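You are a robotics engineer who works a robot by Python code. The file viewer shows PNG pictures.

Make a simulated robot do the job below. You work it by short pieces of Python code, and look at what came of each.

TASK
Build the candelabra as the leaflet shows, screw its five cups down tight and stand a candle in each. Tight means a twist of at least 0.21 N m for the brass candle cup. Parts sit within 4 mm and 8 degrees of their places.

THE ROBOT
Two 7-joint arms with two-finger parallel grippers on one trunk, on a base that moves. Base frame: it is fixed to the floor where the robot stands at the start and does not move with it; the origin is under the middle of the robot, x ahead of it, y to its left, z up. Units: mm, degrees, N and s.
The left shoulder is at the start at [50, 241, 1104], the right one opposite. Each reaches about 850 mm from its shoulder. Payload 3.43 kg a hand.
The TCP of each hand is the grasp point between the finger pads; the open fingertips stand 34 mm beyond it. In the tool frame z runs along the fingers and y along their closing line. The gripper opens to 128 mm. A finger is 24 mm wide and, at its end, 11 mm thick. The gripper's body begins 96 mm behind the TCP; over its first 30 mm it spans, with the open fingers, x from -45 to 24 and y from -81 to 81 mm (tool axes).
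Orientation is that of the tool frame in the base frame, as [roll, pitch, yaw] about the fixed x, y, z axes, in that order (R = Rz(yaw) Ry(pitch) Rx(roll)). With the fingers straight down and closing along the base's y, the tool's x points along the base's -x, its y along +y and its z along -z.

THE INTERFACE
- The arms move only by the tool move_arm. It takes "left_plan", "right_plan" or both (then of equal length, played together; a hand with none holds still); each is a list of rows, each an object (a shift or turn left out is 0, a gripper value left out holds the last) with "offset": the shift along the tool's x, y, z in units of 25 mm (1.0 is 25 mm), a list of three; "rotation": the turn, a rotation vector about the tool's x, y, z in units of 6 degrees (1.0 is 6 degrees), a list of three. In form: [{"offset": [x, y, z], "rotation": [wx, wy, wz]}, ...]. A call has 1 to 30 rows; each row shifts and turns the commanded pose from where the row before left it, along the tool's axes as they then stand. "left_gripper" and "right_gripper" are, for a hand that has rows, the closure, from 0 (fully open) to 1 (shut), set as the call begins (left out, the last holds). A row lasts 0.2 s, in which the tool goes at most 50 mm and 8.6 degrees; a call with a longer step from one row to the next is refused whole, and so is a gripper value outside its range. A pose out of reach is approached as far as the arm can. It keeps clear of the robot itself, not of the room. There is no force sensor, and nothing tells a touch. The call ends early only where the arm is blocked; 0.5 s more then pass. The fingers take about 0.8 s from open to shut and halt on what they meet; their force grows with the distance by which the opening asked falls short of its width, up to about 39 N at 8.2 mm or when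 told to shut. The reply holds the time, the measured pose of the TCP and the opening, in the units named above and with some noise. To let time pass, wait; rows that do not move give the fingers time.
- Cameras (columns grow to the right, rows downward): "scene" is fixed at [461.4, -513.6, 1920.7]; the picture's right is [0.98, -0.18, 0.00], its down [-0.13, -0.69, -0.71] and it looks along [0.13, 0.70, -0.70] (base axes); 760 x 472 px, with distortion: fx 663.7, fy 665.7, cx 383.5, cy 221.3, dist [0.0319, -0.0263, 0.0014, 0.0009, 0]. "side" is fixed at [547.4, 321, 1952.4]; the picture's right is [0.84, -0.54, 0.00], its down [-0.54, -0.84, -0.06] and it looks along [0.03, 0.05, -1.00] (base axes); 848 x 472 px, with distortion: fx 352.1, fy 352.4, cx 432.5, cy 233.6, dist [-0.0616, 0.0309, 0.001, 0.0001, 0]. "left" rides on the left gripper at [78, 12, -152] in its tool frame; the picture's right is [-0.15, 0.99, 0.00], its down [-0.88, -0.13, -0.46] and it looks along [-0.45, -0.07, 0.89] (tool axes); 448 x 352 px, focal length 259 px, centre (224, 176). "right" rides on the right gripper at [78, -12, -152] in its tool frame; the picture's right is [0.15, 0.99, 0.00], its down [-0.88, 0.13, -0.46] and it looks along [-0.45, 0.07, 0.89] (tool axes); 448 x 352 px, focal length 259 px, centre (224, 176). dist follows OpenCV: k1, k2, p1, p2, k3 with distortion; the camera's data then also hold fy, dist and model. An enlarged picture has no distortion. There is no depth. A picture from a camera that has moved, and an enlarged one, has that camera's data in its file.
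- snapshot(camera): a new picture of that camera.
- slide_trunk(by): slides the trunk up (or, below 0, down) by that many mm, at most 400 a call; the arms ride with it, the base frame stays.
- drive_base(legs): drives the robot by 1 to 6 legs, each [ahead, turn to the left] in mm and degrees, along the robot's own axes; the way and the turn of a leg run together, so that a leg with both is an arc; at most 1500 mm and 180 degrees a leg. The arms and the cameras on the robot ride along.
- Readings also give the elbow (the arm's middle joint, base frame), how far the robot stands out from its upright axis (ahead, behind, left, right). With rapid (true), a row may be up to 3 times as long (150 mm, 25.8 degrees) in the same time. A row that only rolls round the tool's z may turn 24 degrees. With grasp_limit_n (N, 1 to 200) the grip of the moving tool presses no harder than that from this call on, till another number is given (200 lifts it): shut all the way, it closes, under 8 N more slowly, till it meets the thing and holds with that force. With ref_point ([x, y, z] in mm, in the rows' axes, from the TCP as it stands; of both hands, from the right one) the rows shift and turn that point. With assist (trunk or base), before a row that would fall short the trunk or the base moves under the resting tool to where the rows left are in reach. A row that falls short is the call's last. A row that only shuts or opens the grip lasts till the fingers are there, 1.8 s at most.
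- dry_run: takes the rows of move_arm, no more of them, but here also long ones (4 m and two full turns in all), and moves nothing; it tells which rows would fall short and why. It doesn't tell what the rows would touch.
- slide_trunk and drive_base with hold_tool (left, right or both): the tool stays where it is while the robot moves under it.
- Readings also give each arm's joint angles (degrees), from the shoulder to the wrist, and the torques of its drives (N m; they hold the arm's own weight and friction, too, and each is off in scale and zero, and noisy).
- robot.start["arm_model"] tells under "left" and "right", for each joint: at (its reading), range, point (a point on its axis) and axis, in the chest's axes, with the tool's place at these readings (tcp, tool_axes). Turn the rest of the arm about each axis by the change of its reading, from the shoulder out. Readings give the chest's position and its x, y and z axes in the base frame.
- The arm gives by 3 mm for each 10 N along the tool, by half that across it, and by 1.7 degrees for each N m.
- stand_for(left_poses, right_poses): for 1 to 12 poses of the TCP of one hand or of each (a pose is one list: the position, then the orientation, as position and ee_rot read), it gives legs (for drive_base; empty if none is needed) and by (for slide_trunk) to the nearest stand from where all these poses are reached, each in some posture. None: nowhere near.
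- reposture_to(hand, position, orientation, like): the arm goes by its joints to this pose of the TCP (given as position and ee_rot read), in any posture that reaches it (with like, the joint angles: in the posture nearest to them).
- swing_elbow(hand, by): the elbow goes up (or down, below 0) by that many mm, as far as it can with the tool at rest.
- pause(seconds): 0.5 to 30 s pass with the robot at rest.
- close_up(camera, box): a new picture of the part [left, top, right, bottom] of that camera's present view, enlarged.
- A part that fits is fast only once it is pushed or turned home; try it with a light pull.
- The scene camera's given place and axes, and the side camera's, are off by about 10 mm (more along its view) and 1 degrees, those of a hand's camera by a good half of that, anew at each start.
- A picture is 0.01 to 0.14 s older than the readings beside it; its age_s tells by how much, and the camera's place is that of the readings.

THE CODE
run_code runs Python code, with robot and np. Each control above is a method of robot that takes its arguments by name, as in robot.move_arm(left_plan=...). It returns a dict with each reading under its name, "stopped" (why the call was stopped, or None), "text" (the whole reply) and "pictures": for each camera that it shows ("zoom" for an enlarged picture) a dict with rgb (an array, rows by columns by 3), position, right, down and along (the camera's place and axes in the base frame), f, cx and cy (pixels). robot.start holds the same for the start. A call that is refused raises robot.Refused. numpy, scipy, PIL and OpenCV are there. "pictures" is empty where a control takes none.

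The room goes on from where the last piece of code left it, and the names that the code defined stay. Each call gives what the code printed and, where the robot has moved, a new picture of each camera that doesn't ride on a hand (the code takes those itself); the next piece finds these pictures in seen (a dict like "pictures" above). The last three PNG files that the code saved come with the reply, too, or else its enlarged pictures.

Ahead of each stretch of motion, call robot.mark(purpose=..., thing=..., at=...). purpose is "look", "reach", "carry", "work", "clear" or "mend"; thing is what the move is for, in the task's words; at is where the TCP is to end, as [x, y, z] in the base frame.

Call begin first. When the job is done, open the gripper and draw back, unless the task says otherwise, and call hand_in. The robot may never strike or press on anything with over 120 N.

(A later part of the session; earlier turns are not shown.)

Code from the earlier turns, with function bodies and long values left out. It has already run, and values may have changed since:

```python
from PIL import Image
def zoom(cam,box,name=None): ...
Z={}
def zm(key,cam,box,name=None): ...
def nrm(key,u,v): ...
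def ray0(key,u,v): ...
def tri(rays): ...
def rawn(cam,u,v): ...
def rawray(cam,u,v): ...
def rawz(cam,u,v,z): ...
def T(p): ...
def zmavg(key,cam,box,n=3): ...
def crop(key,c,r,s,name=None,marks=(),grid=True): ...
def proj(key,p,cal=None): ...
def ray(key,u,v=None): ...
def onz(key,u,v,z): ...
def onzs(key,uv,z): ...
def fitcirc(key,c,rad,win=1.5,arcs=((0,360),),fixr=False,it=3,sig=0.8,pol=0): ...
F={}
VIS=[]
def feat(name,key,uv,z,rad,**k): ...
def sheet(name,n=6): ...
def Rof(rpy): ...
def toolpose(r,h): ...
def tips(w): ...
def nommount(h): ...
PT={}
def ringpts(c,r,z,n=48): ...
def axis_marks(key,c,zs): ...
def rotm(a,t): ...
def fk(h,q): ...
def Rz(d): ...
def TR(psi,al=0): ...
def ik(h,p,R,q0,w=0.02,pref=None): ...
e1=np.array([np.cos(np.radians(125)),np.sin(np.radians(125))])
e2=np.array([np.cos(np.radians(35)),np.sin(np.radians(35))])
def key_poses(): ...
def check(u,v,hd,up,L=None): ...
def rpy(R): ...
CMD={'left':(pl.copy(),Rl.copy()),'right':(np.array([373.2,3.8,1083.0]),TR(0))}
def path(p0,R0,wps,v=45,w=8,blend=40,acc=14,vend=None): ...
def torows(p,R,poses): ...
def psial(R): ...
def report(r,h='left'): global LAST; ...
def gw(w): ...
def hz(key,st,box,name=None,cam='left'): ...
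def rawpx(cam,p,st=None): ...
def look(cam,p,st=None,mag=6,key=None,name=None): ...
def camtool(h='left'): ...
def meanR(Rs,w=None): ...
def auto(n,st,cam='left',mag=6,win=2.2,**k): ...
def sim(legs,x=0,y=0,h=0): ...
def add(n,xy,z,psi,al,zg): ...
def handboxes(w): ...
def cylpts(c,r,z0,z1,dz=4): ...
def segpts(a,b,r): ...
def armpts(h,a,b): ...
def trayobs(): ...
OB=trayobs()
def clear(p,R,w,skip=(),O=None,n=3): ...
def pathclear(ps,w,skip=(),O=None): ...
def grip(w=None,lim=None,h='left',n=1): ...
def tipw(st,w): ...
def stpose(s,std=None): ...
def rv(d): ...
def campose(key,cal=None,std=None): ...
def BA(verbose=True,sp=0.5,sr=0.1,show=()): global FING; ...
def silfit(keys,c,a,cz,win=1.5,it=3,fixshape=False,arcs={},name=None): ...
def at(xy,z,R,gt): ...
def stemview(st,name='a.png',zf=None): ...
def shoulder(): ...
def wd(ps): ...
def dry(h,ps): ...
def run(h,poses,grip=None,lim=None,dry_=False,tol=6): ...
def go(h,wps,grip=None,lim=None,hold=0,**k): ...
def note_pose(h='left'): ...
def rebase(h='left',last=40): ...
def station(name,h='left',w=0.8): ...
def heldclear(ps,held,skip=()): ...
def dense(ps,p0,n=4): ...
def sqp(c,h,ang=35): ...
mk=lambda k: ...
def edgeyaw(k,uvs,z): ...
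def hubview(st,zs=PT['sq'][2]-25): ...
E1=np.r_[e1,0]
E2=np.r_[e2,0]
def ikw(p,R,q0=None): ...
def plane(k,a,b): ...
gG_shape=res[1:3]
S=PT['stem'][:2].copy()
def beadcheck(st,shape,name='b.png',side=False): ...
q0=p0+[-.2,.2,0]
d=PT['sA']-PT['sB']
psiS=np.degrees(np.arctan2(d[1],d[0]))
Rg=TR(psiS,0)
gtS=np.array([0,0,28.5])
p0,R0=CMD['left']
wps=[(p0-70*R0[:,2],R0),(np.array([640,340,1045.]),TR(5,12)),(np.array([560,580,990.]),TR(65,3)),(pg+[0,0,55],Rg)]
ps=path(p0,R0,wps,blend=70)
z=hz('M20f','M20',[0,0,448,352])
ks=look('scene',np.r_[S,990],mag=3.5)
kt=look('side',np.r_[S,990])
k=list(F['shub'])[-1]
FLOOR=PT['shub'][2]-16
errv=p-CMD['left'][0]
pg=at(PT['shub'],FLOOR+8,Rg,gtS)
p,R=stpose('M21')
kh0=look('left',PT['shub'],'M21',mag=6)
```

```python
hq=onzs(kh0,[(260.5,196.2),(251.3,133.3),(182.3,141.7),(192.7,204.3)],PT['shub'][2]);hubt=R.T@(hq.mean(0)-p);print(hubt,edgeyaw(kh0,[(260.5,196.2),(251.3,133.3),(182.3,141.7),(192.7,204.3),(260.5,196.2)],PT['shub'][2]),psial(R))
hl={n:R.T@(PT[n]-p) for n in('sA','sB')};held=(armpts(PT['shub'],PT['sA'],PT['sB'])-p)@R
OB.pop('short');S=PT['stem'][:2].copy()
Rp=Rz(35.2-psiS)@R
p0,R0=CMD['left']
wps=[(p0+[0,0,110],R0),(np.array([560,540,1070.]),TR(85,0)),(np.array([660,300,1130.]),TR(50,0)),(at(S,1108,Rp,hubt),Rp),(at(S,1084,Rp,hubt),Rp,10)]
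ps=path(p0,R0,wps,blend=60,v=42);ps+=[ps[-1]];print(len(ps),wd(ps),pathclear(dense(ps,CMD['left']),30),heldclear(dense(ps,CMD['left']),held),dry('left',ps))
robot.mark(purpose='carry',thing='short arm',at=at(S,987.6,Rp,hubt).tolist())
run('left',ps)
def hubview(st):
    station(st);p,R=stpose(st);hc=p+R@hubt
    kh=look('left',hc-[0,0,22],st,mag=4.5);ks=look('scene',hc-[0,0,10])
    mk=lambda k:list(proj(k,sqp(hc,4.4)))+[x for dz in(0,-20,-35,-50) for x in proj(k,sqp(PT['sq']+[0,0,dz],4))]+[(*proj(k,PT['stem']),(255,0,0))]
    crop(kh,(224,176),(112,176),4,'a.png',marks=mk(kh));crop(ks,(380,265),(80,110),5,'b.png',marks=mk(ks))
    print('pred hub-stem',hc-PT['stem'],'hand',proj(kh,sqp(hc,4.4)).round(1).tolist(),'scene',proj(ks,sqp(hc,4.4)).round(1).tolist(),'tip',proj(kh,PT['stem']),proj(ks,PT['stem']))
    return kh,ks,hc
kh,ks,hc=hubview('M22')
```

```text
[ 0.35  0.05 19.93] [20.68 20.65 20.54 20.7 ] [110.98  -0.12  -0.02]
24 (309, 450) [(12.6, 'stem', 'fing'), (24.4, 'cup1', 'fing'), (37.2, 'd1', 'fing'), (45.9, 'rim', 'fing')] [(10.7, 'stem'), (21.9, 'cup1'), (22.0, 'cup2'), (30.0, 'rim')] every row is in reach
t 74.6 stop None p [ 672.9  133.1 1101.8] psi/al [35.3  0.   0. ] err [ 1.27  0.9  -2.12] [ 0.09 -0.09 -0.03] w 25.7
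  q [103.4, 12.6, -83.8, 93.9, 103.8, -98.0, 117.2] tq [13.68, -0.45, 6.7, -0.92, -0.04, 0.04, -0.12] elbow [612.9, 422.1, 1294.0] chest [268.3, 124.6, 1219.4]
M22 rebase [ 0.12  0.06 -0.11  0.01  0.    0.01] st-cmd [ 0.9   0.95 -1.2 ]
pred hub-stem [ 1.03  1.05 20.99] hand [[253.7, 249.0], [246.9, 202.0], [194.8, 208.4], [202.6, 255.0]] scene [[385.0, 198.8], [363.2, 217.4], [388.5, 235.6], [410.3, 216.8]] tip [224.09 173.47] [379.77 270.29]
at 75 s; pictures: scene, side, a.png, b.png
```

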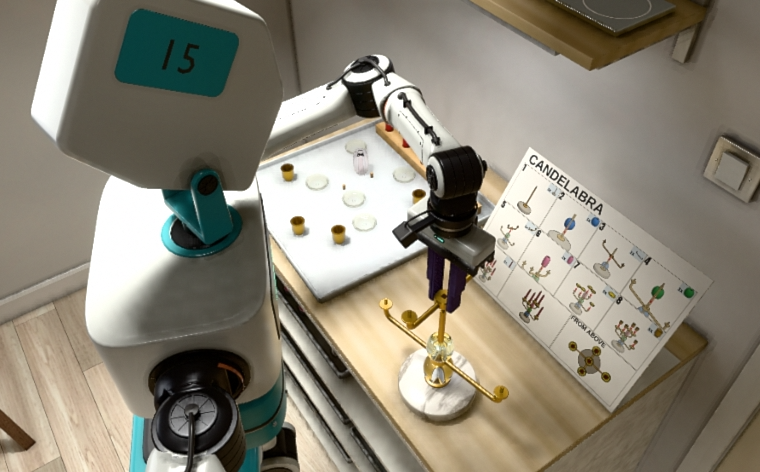

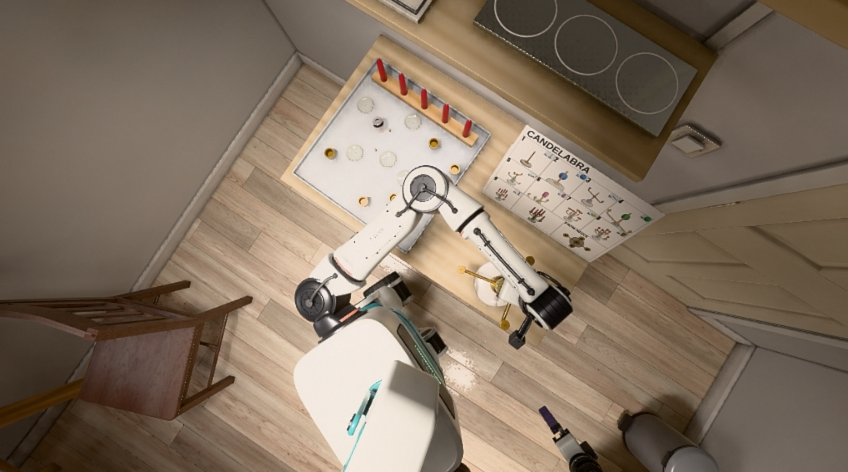

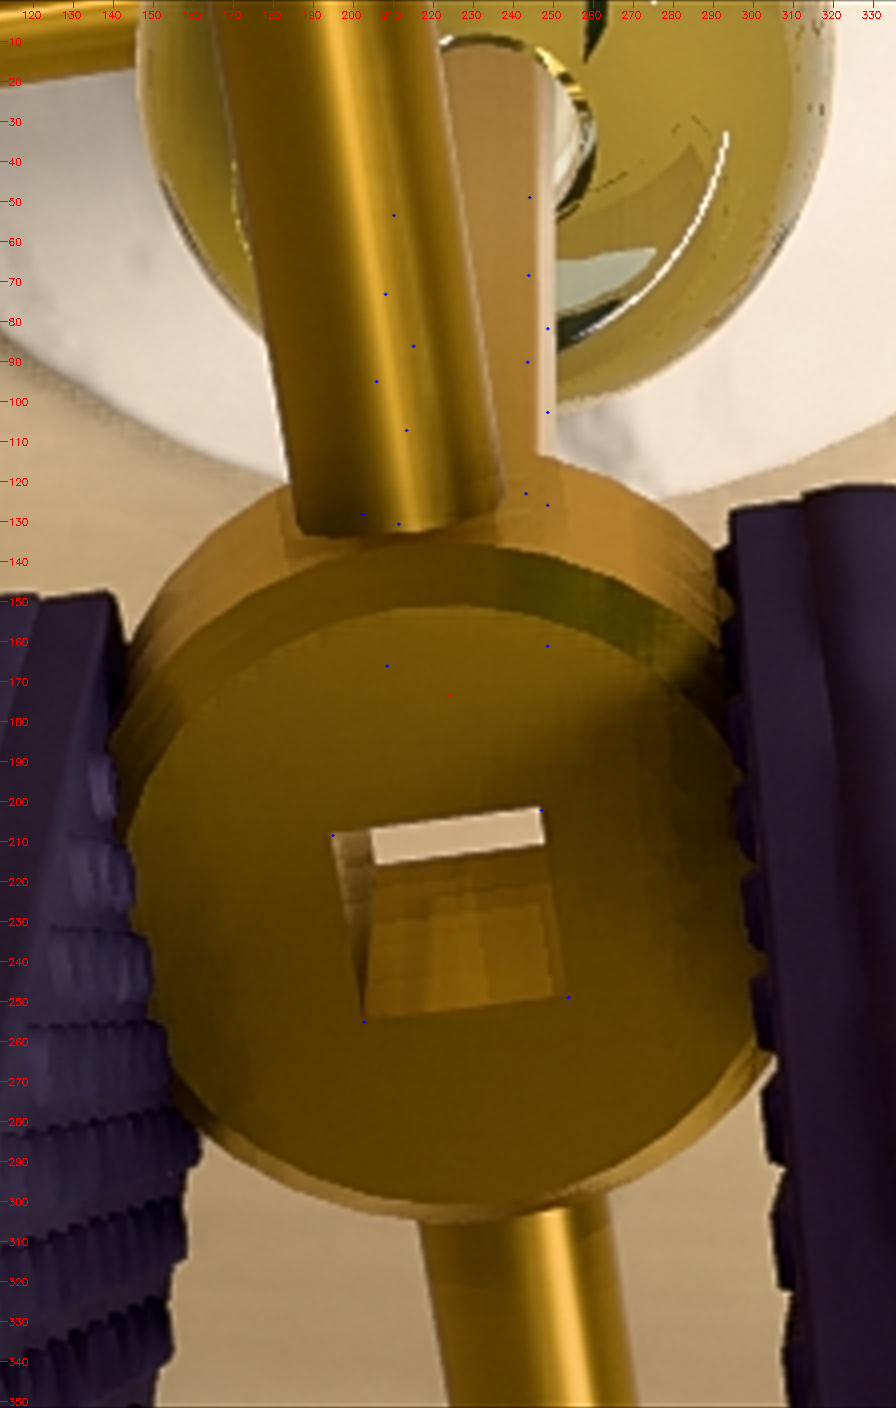

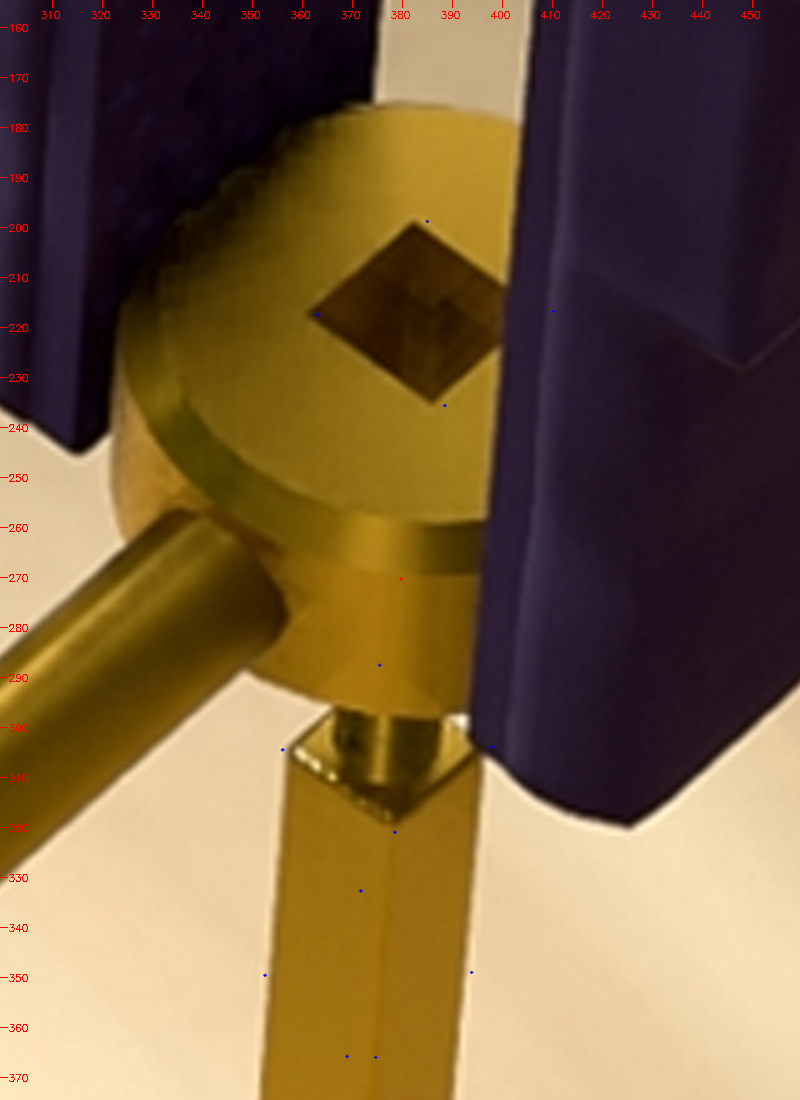

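```python
def flange(g_,name='tmp',cams=('scene','side'),st=None,win=3,**k):
    F.pop('_t',None);rs=[]
    for c in cams:
        k_=look(c,g_,st);feat('_t',k_,proj(k_,g_),g_[2],11.8,win=win,it=5,**k)
    q,e=tri([ray(k_,uv) for k_,uv in F.pop('_t').items()]);print(name,q,np.round(e,2));return q
p,R=stpose('M22')
qa=flange(p+R@hl['sA'],'far');qb=flange(p+R@hl['sB'],'near');sheet('a.png',4)
print((qa+qb)/2-PT['stem'],np.degrees(np.arctan2(*(qa-qb)[[1,0]])),np.linalg.norm(qa-qb)/2)
print('stem by fixed cams',tri([ray(k,uv) for k,uv in F['stem'].items()])[0]-PT['stem'])
print('hub by scene at that height',onz(ks,384.35,217.0,(qa+qb)[2]/2-26.1)-PT['stem'])
```

```text
_t sc94 [379.44 235.77] r 11.14 e 0.28
_t si95 [420.4  246.98] r 12.12 e 0.10
far [ 737.91  179.65 1112.88] [0.55 0.55]
_t sc96 [378.02 244.58] r 11.91 e 0.06
_t si97 [422.02 244.2 ] r 11.51 e 0.08
near [ 604.16   84.51 1110.49] [0.07 0.07]
[-0.25  0.07 49.98] 35.42268711582572 82.07731463577791
stem by fixed cams [-0.01  0.05 -0.02]
hub by scene at that height [-0.3  -1.04 23.88]
at 75 s; pictures: a.png
```

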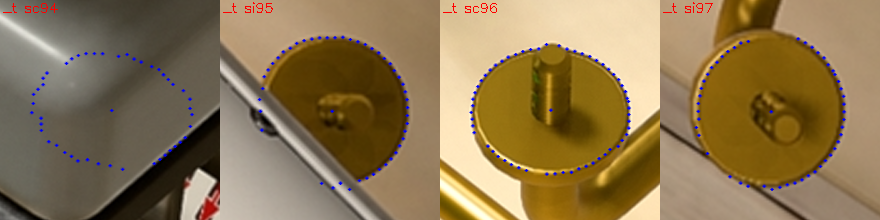

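```python
p0,R0=CMD['left'];go('left',[(p0+[.15,.2,-19],R0,6)],hold=1)
kh,ks,hc=hubview('M23')
p,R=stpose('M23');qb=flange(p+R@hl['sB'],'near');VIS.clear();print(qb+81.94*np.r_[np.cos(np.radians(35.3)),np.sin(np.radians(35.3)),0]-[0,0,26.2]-PT['stem'])
```

```text
t 75.7 stop None p [ 672.3  131.5 1085.4] psi/al [35.3 -0.1 -0. ] err [ 0.4  -0.97  0.59] [ 0.02 -0.01 -0.04] w 25.7
  q [101.7, 12.8, -84.9, 95.2, 102.1, -96.5, 117.7] tq [14.18, 0.49, 7.08, -0.87, 0.0, -0.02, -0.14] elbow [612.8, 419.6, 1282.4] chest [268.2, 124.6, 1219.4]
M23 rebase [-0.   -0.07  0.04  0.   -0.01 -0.  ] st-cmd [ 0.1  -0.75  0.5 ]
pred hub-stem [ 0.39 -0.53  3.73] hand [[253.7, 248.9], [246.9, 202.0], [194.8, 208.4], [202.6, 255.0]] scene [[383.7, 196.6], [362.0, 215.3], [387.1, 233.5], [408.7, 214.6]] tip [228.71 219.02] [382.71 222.35]
_t sc100 [374.24 247.13] r 11.85 e 0.07
_t si101 [421.44 244.25] r 11.50 e 0.10
near [ 603.28   83.38 1091.49] [0.09 0.09]
[-1.13 -1.29  3.59]
at 76 s; pictures: scene, side, a.png, b.png
```

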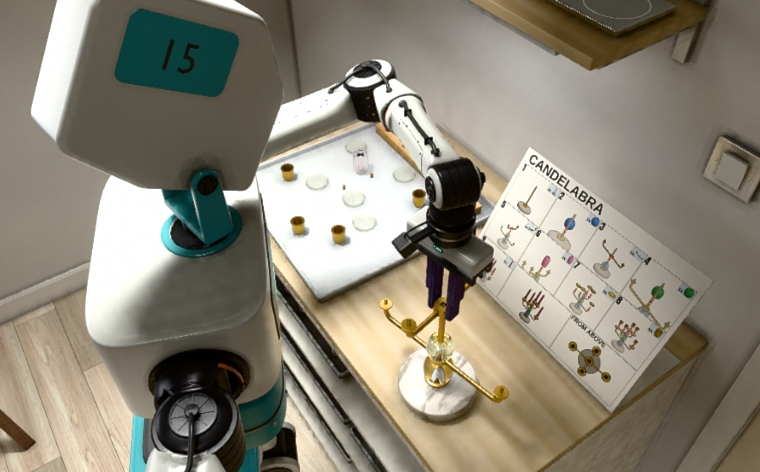

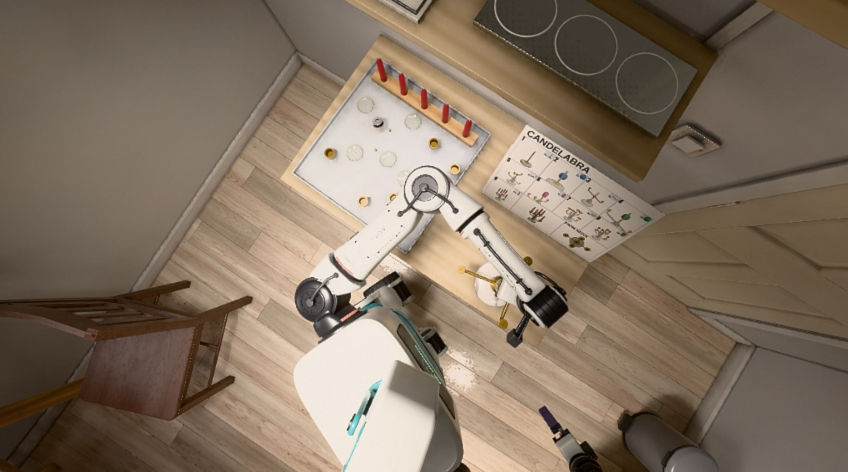

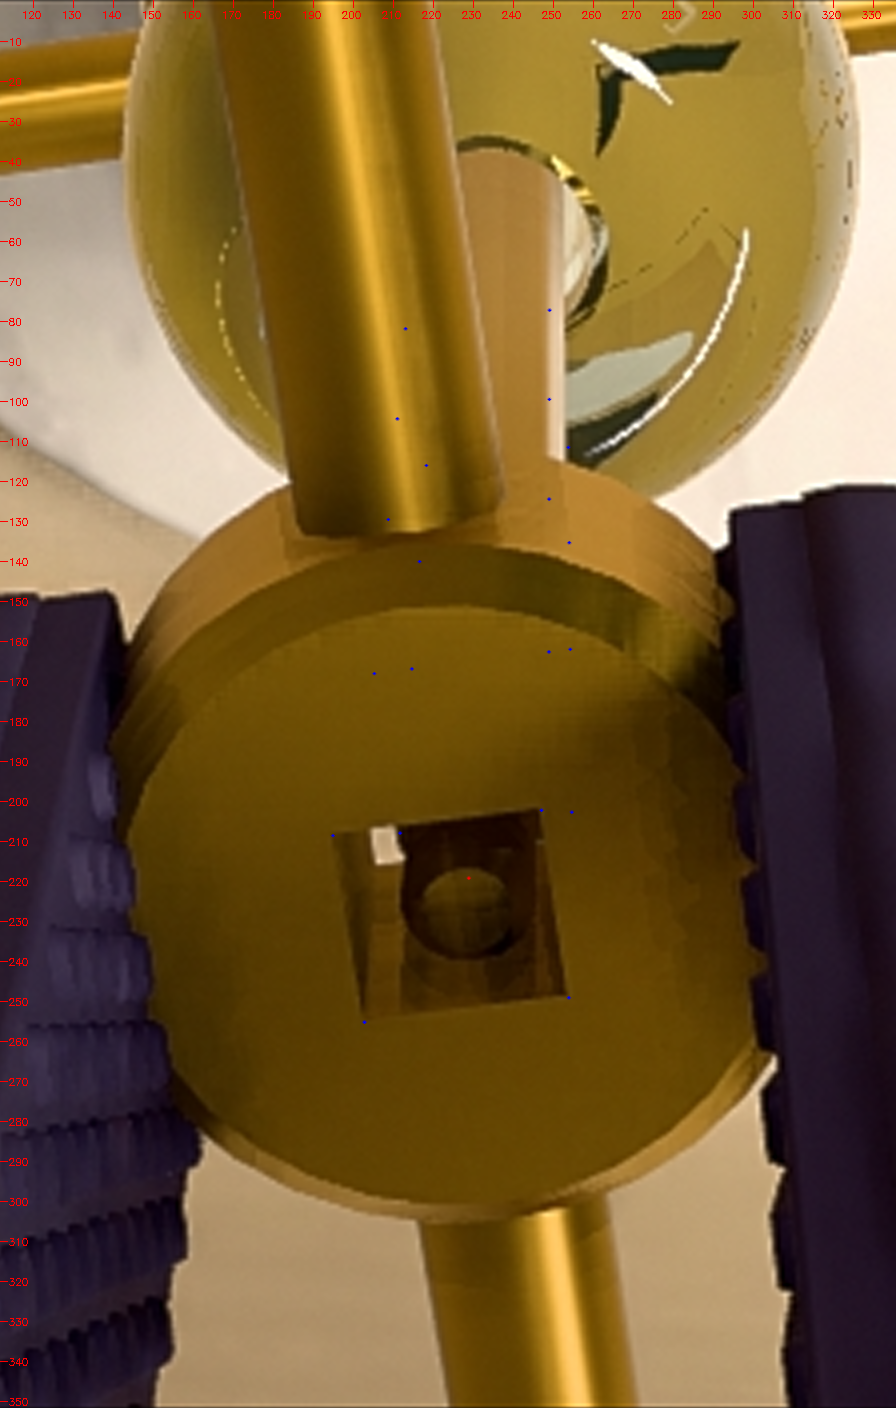

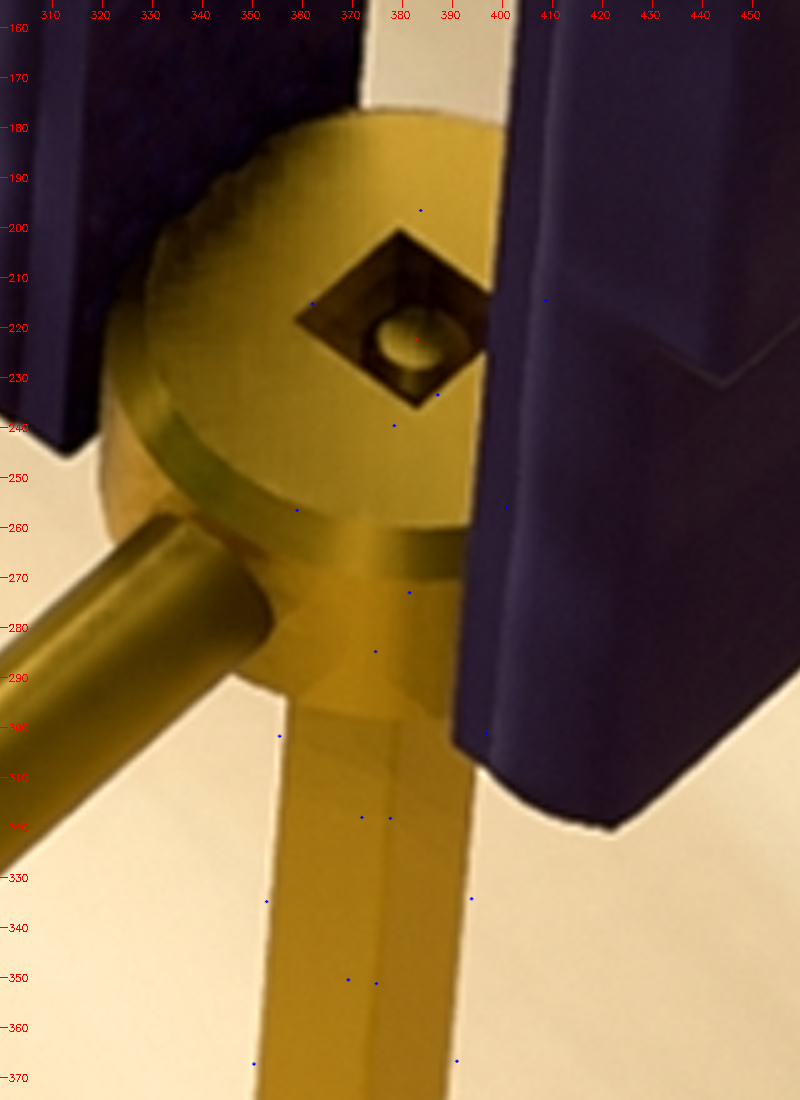

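```python
p0,R0=CMD['left'];go('left',[(p0+1.3*E2+0.4*E1+[0,0,-1.0],R0,3)],hold=1)
kh,ks,hc=hubview('M24')
p,R=stpose('M24');qb=flange(p+R@hl['sB'],'near');VIS.clear();print(qb+81.94*np.r_[np.cos(np.radians(35.3)),np.sin(np.radians(35.3)),0]-[0,0,26.2]-PT['stem'])
```

```text
t 76.2 stop None p [ 672.3  132.3 1082.1] psi/al [35.5  0.  -0. ] err [-0.43 -1.17 -1.75] [ 0.08 -0.09  0.17] w 25.7
  q [101.5, 13.0, -85.1, 95.2, 101.9, -96.4, 117.5] tq [13.79, -0.48, 6.52, -1.34, -0.02, -0.02, -0.16] elbow [613.3, 425.6, 1284.1] chest [268.3, 124.7, 1219.4]
M24 rebase [-0.   -0.06 -0.1   0.01 -0.    0.  ] st-cmd [-0.03 -0.52 -0.9 ]
pred hub-stem [1.09 0.71 1.23] hand [[253.7, 249.0], [246.9, 202.1], [194.8, 208.4], [202.6, 255.0]] scene [[381.6, 198.6], [360.1, 217.2], [385.0, 235.3], [406.6, 216.5]] tip [223.81 218.81] [379.77 222.39]
_t sc104 [376.74 243.68] r 11.88 e 0.06
_t si105 [420.79 245.33] r 11.52 e 0.13
near [ 604.24   84.7  1089.69] [0.11 0.11]
[-0.16  0.03  1.79]
at 76 s; pictures: scene, side, a.png, b.png
```

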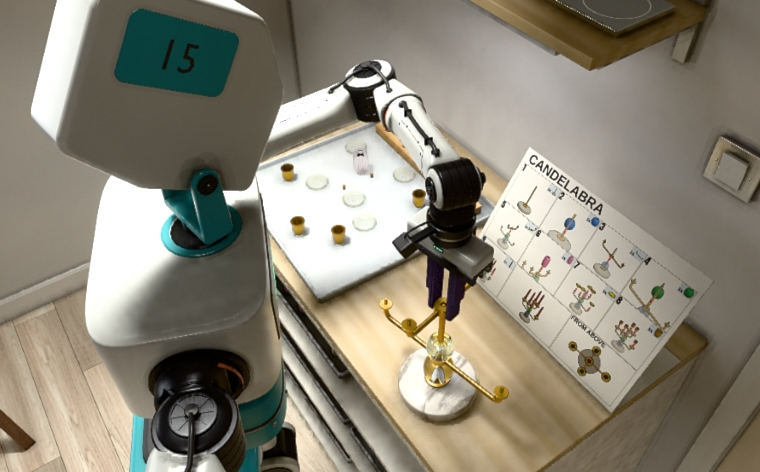

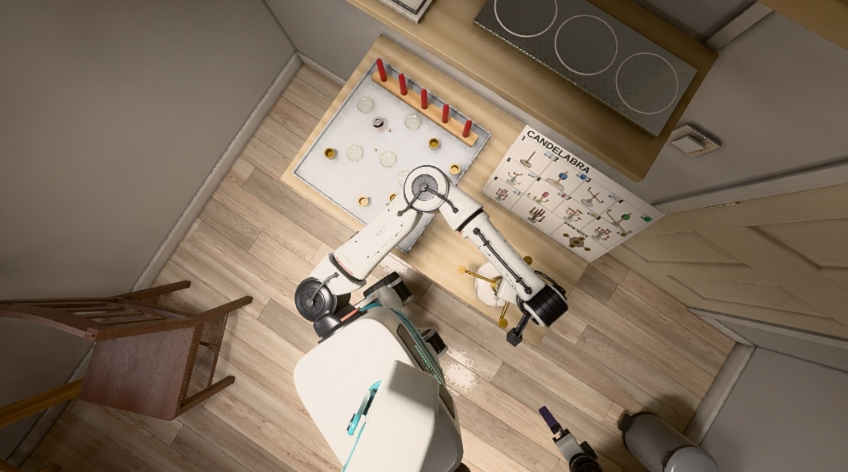

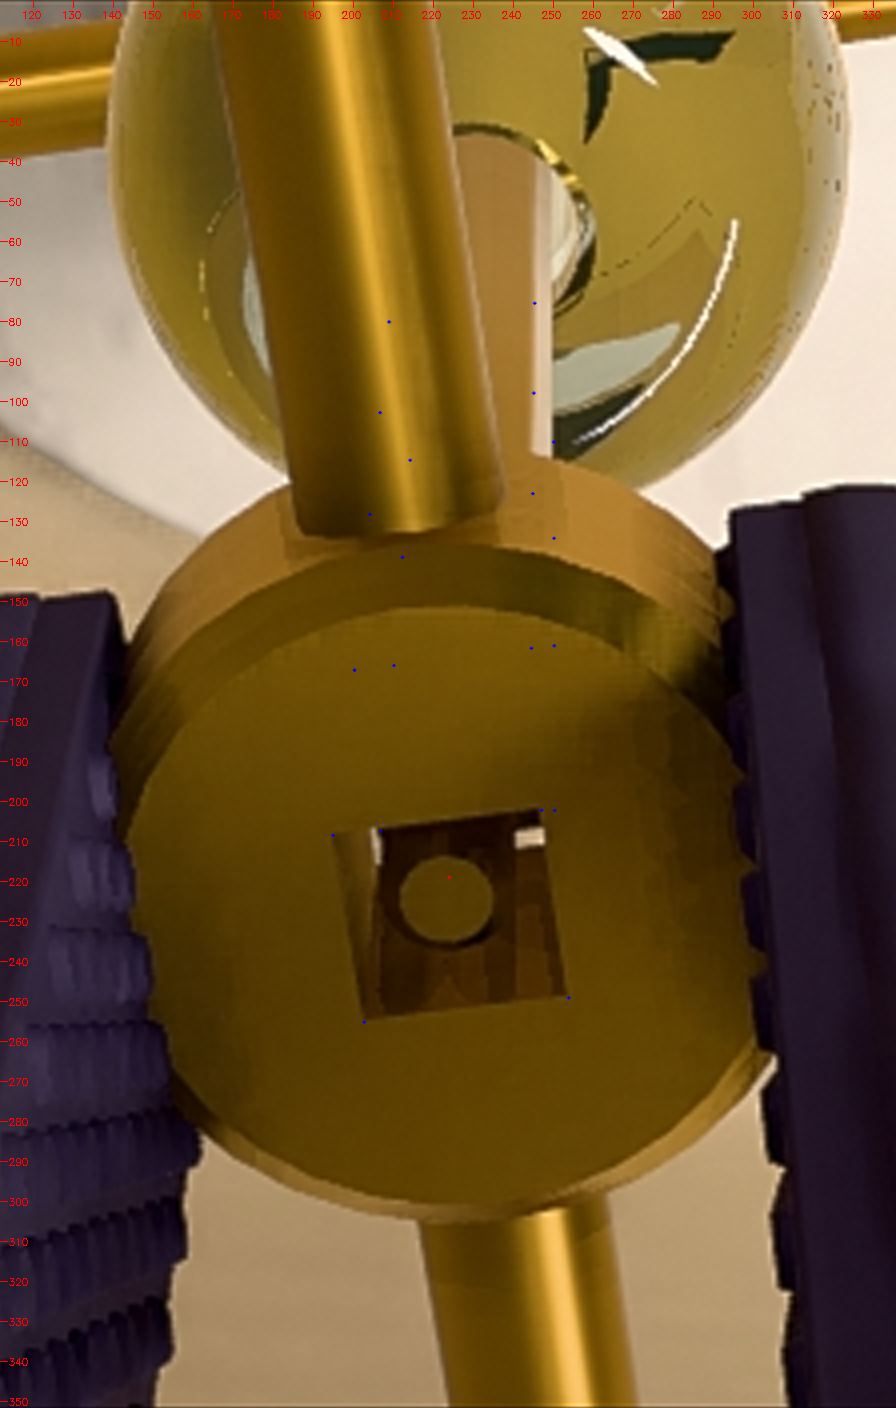

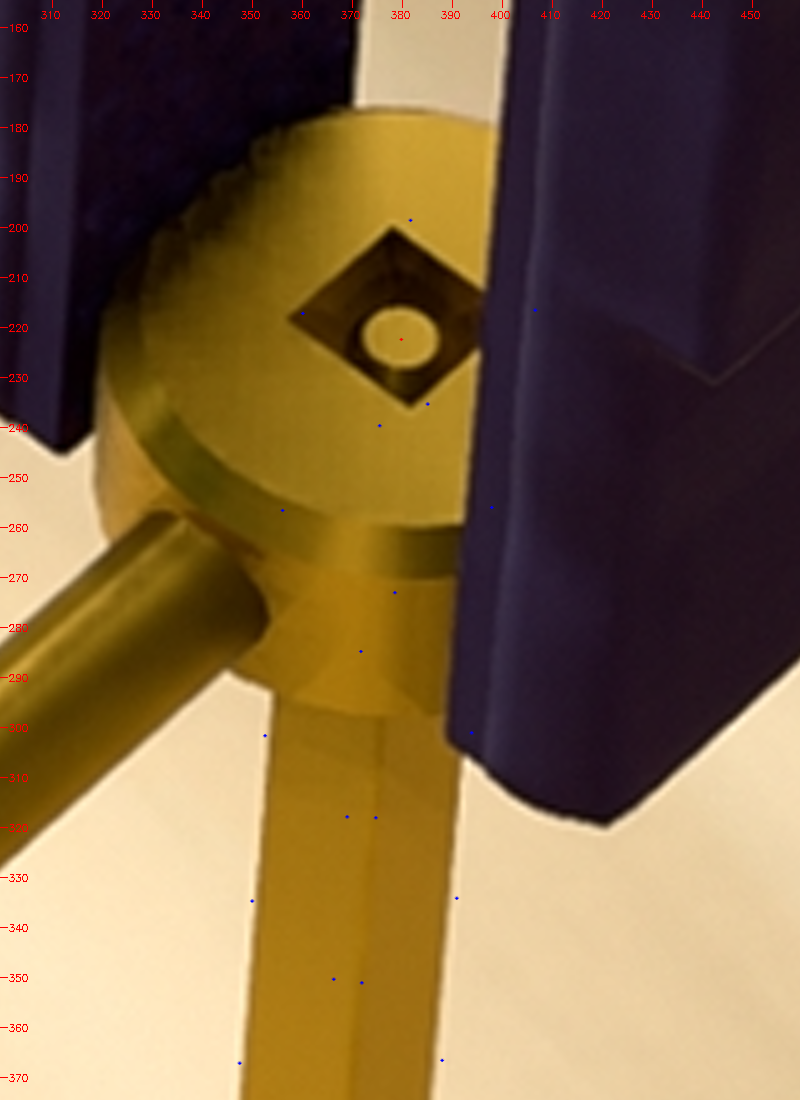

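```python
p0,R0=CMD['left'];go('left',[(p0+[0.1,0.05,-7],R0,2.5)],hold=0)
kh,ks,hc=hubview('M25')
p,R=stpose('M25');qb=flange(p+R@hl['sB'],'near');VIS.clear();print(qb+81.94*np.r_[np.cos(np.radians(35.3)),np.sin(np.radians(35.3)),0]-[0,0,26.2]-PT['stem'])
```

```text
t 77.1 stop None p [ 673.1  132.9 1075.7] psi/al [35.3  0.1  0.1] err [ 0.27 -0.56 -1.06] [ 0.21 -0.11 -0.04] w 25.7
  q [100.8, 13.1, -85.5, 95.7, 101.2, -95.9, 117.7] tq [14.01, 0.8, 6.67, -0.75, -0.02, 0.01, -0.06] elbow [612.2, 424.3, 1278.0] chest [268.3, 124.6, 1219.4]
M25 rebase [-0.07 -0.13 -0.08  0.01 -0.01 -0.  ] st-cmd [ 0.05 -0.62 -0.68]
pred hub-stem [ 1.21  0.55 -5.63] hand [[253.7, 248.9], [246.9, 202.0], [194.8, 208.4], [202.6, 255.0]] scene [[383.8, 197.0], [362.3, 215.7], [387.2, 233.8], [408.7, 215.0]] tip [224.21 236.21] [382.71 204.55]
_t sc108 [376.93 242.09] r 11.86 e 0.06
_t si109 [418.72 241.03] r 12.18 e 0.10
near [ 604.21   85.18 1082.16] [0.2 0.2]
[-0.2   0.52 -5.74]
at 77 s; pictures: scene, side, a.png, b.png
```

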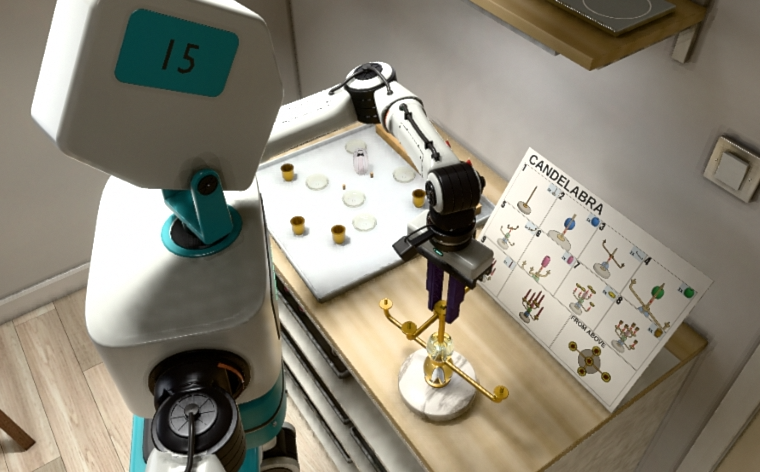

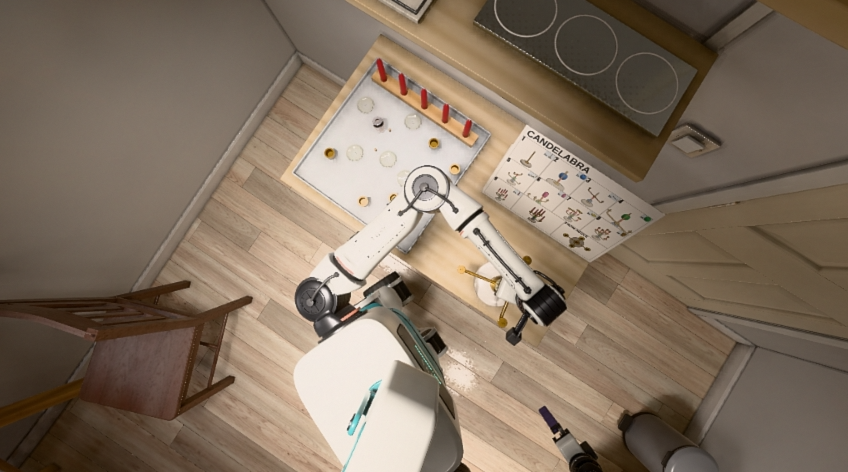

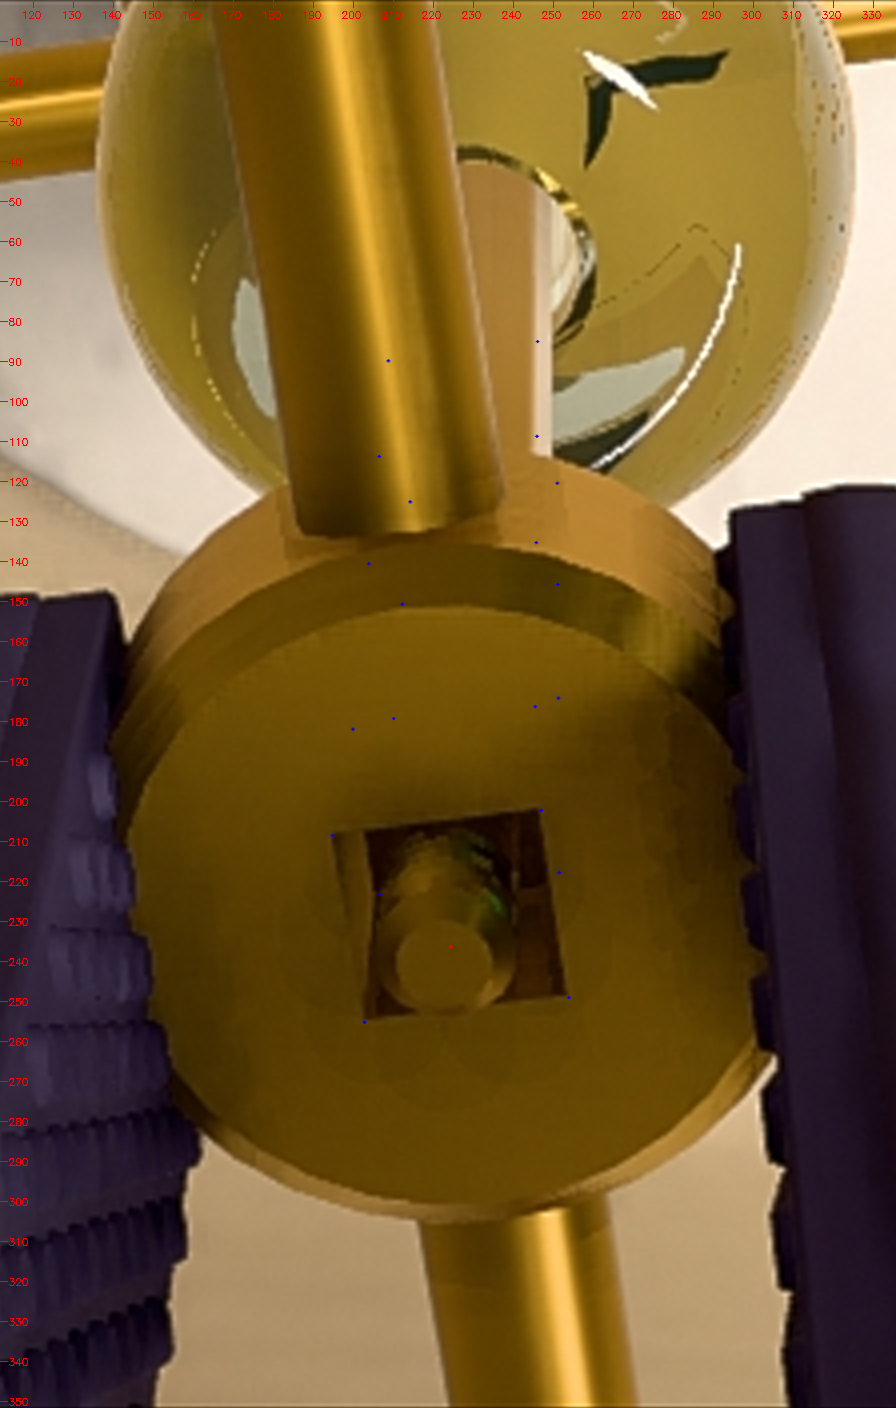

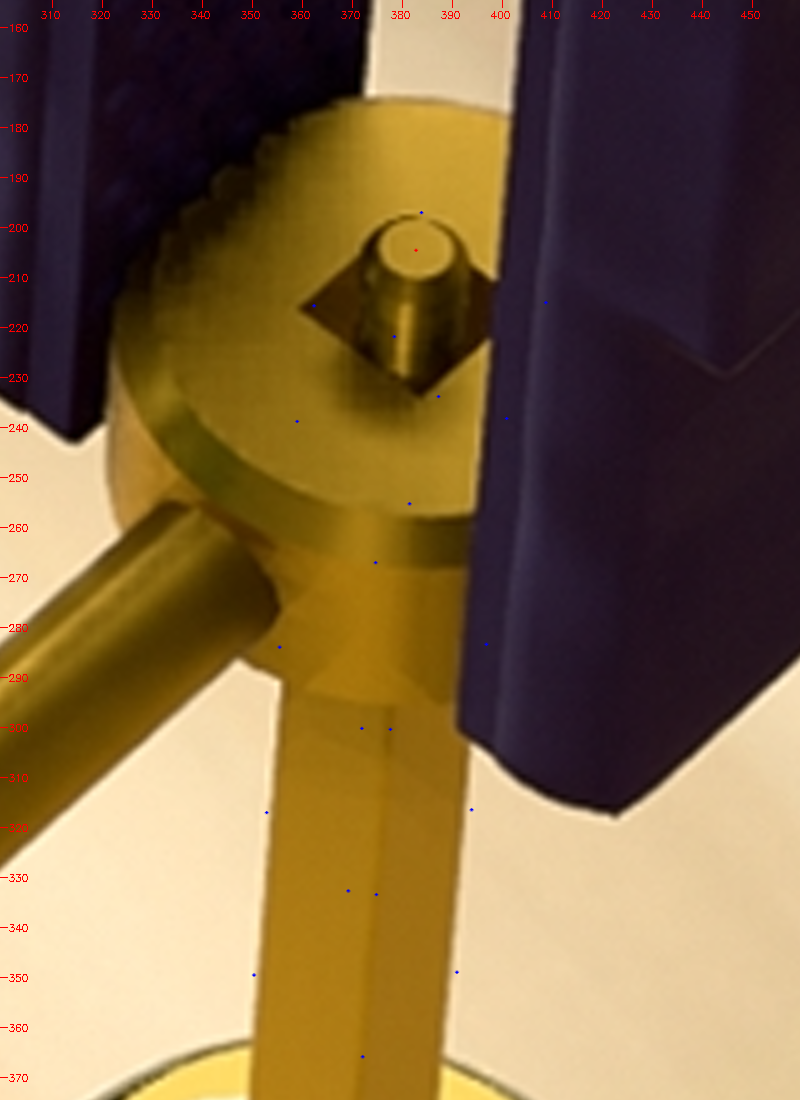

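```python
p0,R0=CMD['left'];q0=p0-0.1*E1
go('left',[(q0+[0,0,-58],R0,15),(q0+[0,0,-68.2],R0,5)],hold=1)
station('M26');p,R=stpose('M26');qb=flange(p+R@hl['sB'],'near');VIS.clear();print(qb+81.94*np.r_[np.cos(np.radians(35.3)),np.sin(np.radians(35.3)),0]-[0,0,26.2])
ks=look('scene',np.r_[S,985]);Image.fromarray(Z[ks]['rgb']).save('b.png')
OB['short']=armpts(np.r_[S,987.6],S+82*e2,S-82*e2)
kt=look('side',PT['pink']);
res=silfit([kt,'s1'],np.r_[PT['pink'][:2],FLOOR+31],19,40,win=2,it=4,name='a.png');print(res,PT['pink'])
gP=res[0];gP_shape=res[1:3]
for psi in (0,20,35,50,70):
    R=TR(psi,0);p=gP-22*R[:,2];print(psi,clear(p,R,56,['pink']),ikw(p,R))
```

```text
t 78.9 stop None p [ 671.4  132.4 1008. ] psi/al [35.2 -0.1 -0.1] err [-1.42 -0.85 -0.48] [-0.08 -0.05 -0.13] w 25.7
  q [95.2, 13.8, -91.1, 98.3, 95.1, -89.3, 118.5] tq [13.74, 0.62, 6.1, -0.92, -0.1, -0.58, -0.09] elbow [618.1, 427.3, 1247.9] chest [268.1, 125.5, 1218.4]
M26 rebase [-0.05 -0.03  0.04  0.   -0.   -0.  ] st-cmd [-0.17 -0.47  0.26]
_t sc110 [377.67 245.25] r 11.86 e 0.07
_t si111 [417.66 240.87] r 12.16 e 0.09
near [ 604.01   85.69 1014.23] [0.2 0.2]
[670.88 133.03 988.03]
(array([629.81, 759.65, 856.64]), np.float64(19.74401498073109), np.float64(40.55549497478321), np.float64(0.24867460732232716)) [630.34 761.14 886.51]
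0 [(9.4, 'peg2', 'fing'), (22.9, 'd5', 'fing'), (40.5, 'peg1', 'fing')] (array([ 46.,  83., -60.,  73.,  90., -76., -13.]), np.float64(0.0))
20 [(6.4, 'peg2', 'fing'), (21.4, 'd5', 'fing'), (46.8, 'd2', 'fing')] (array([ 46.,  83., -60.,  73.,  90., -76.,   7.]), np.float64(0.0))
35 [(6.4, 'peg2', 'fing'), (24.6, 'd5', 'fing'), (42.7, 'd4', 'fing')] (array([ 46.,  83., -60.,  73.,  90., -76.,  22.]), np.float64(0.0))
50 [(6.4, 'peg2', 'fing'), (32.1, 'd5', 'fing'), (40.9, 'd4', 'fing')] (array([ 46.,  83., -60.,  73.,  90., -76.,  37.]), np.float64(0.0))
70 [(6.5, 'peg2', 'fing'), (42.3, 'd4', 'fing'), (44.1, 'd5', 'fing')] (array([ 46.,  83., -60.,  73.,  90., -76.,  57.]), np.float64(0.0))
at 79 s; pictures: scene, side, b.png, a.png
```

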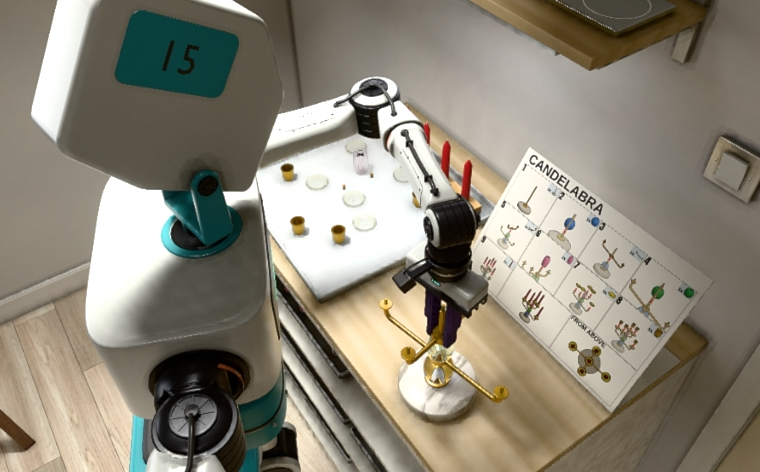

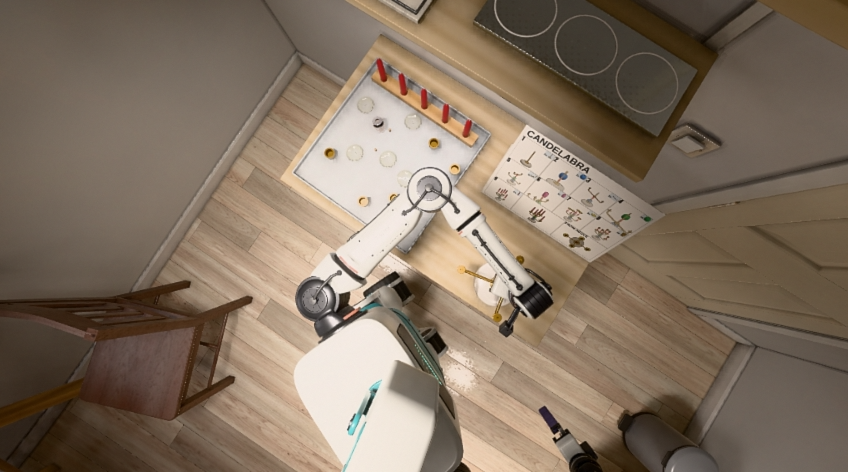

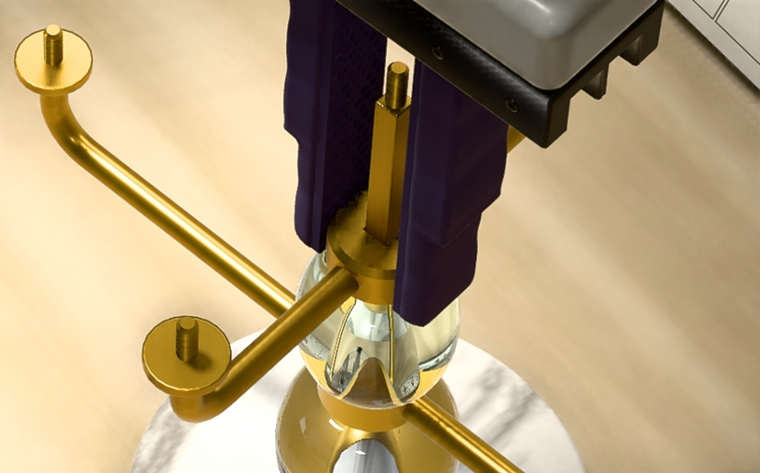

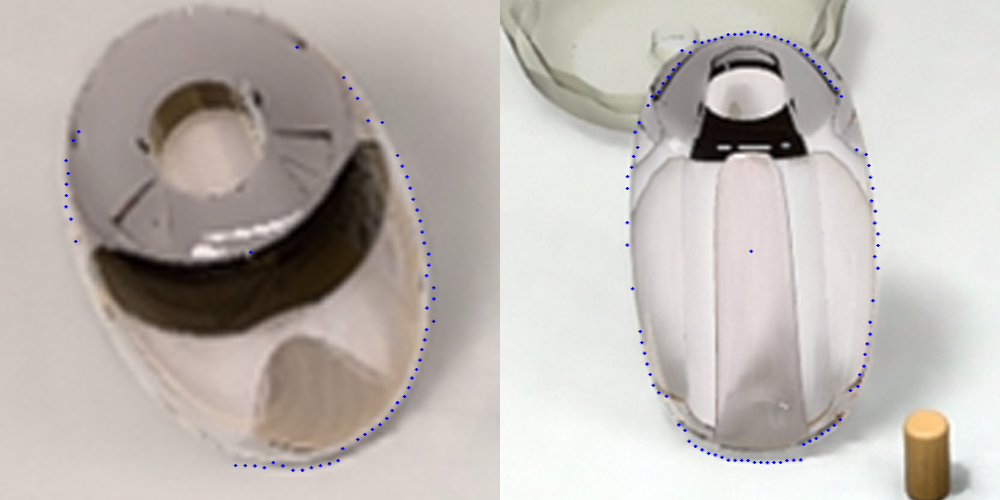

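```python
Rg=TR(10,0);gP=np.r_[PT['pink'][:2],FLOOR+30.5];pg=gP+[0,0,24]
p0,R0=CMD['left']
wps=[(p0+[0,0,115],R0),(np.array([660,420,1090.]),TR(22,0)),(pg+[0,-10,110],Rg),(pg+[0,0,58],Rg)]
ps=path(p0,R0,wps,blend=40);print(len(ps),wd(ps),pathclear(dense(ps,CMD['left']),54),clear(pg,Rg,54),dry('left',ps))
robot.mark(purpose='clear',thing='short arm',at=(p0+[0,0,115]).tolist())
grip(54)
robot.mark(purpose='reach',thing='pink bead',at=pg.tolist())
run('left',ps)
station('M27')
kh=look('left',PT['pink'],'M27',mag=4)
crop(kh,(224,176),(224,176),2,'a.png',marks=list(proj(kh,ringpts(PT['pink'],6.5,PT['pink'][2])))+list(proj(kh,ringpts(gP,19,gP[2]))))
auto('peg2','M27');auto('peg1','M27');print([(n,proj(list(F[n])[-1],PT[n])) for n in ('peg2','peg1')])
STUD={}
for n,xy,z in (('LL',S+130*e1,951.5),('LR',S-130*e1,951.5),('SF',S+82*e2,1013.6),('SN',S-82*e2,1013.6)): STUD[n]=flange(np.r_[xy,z],n)
sheet('b.png',5)
```

```text
21 (366, 508) [(7.3, 'green', 'fing'), (10.9, 'short', 'fing'), (16.1, 'stem', 'fing'), (18.1, 'pink', 'fing')] [(7.5, 'pink', 'fing'), (7.6, 'peg2', 'fing'), (22.1, 'd5', 'fing')] every row is in reach
t 79.7 stop None p [ 672.   134.9 1009. ] psi/al [35.2 -0.1 -0.1] err [-0.77  1.68  0.48] [-0.08 -0.05 -0.13] w 53.7
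  q [95.2, 14.0, -91.0, 98.4, 95.1, -89.4, 118.4] tq [14.01, -0.69, 6.32, -0.6, 0.02, -0.06, -0.1] elbow [618.9, 428.2, 1243.9] chest [268.1, 125.6, 1218.4]
t 84.2 stop None p [630.8 761.6 937.9] psi/al [10.1 -0.1 -0. ] err [0.46 0.46 0.14] [-0.02  0.1   0.1 ] w 53.7
  q [76.0, 86.7, -83.7, 75.4, 91.2, -82.4, -2.6] tq [7.32, 3.12, 6.13, 0.24, -0.1, 0.01, -0.07] elbow [342.7, 676.6, 1211.4] chest [268.4, 126.0, 1220.6]
M27 rebase [-0.03 -0.03 -0.01  0.    0.    0.  ] st-cmd [0.29 0.19 0.  ]
peg2 le115 [225.47 177.51] r 3.39 e 0.06
peg1 le116 [222.4  180.55] r 3.41 e 0.04
[('peg2', array([228.87, 178.13])), ('peg1', array([226.34, 178.43]))]
_t sc117 [381.66 239.48] r 11.85 e 0.11
_t si118 [423.56 241.2 ] r 12.13 e 0.06
LL [596.16 238.9  951.32] [0.13 0.13]
_t sc119 [384.  236.6] r 11.89 e 0.06
_t si120 [424.46 235.69] r 11.54 e 0.10
LR [746.24  26.03 951.66] [0.11 0.11]
_t sc121 [384.21 243.56] r 11.60 e 0.10
_t si122 [421.45 239.42] r 12.04 e 0.09
SF [ 738.49  179.17 1011.25] [0.11 0.11]
_t sc123 [385.11 244.36] r 11.84 e 0.06
_t si124 [424.   237.73] r 12.09 e 0.09
SN [ 604.33   85.08 1011.2 ] [0.19 0.19]
at 84 s; pictures: scene, side, a.png, b.png
```

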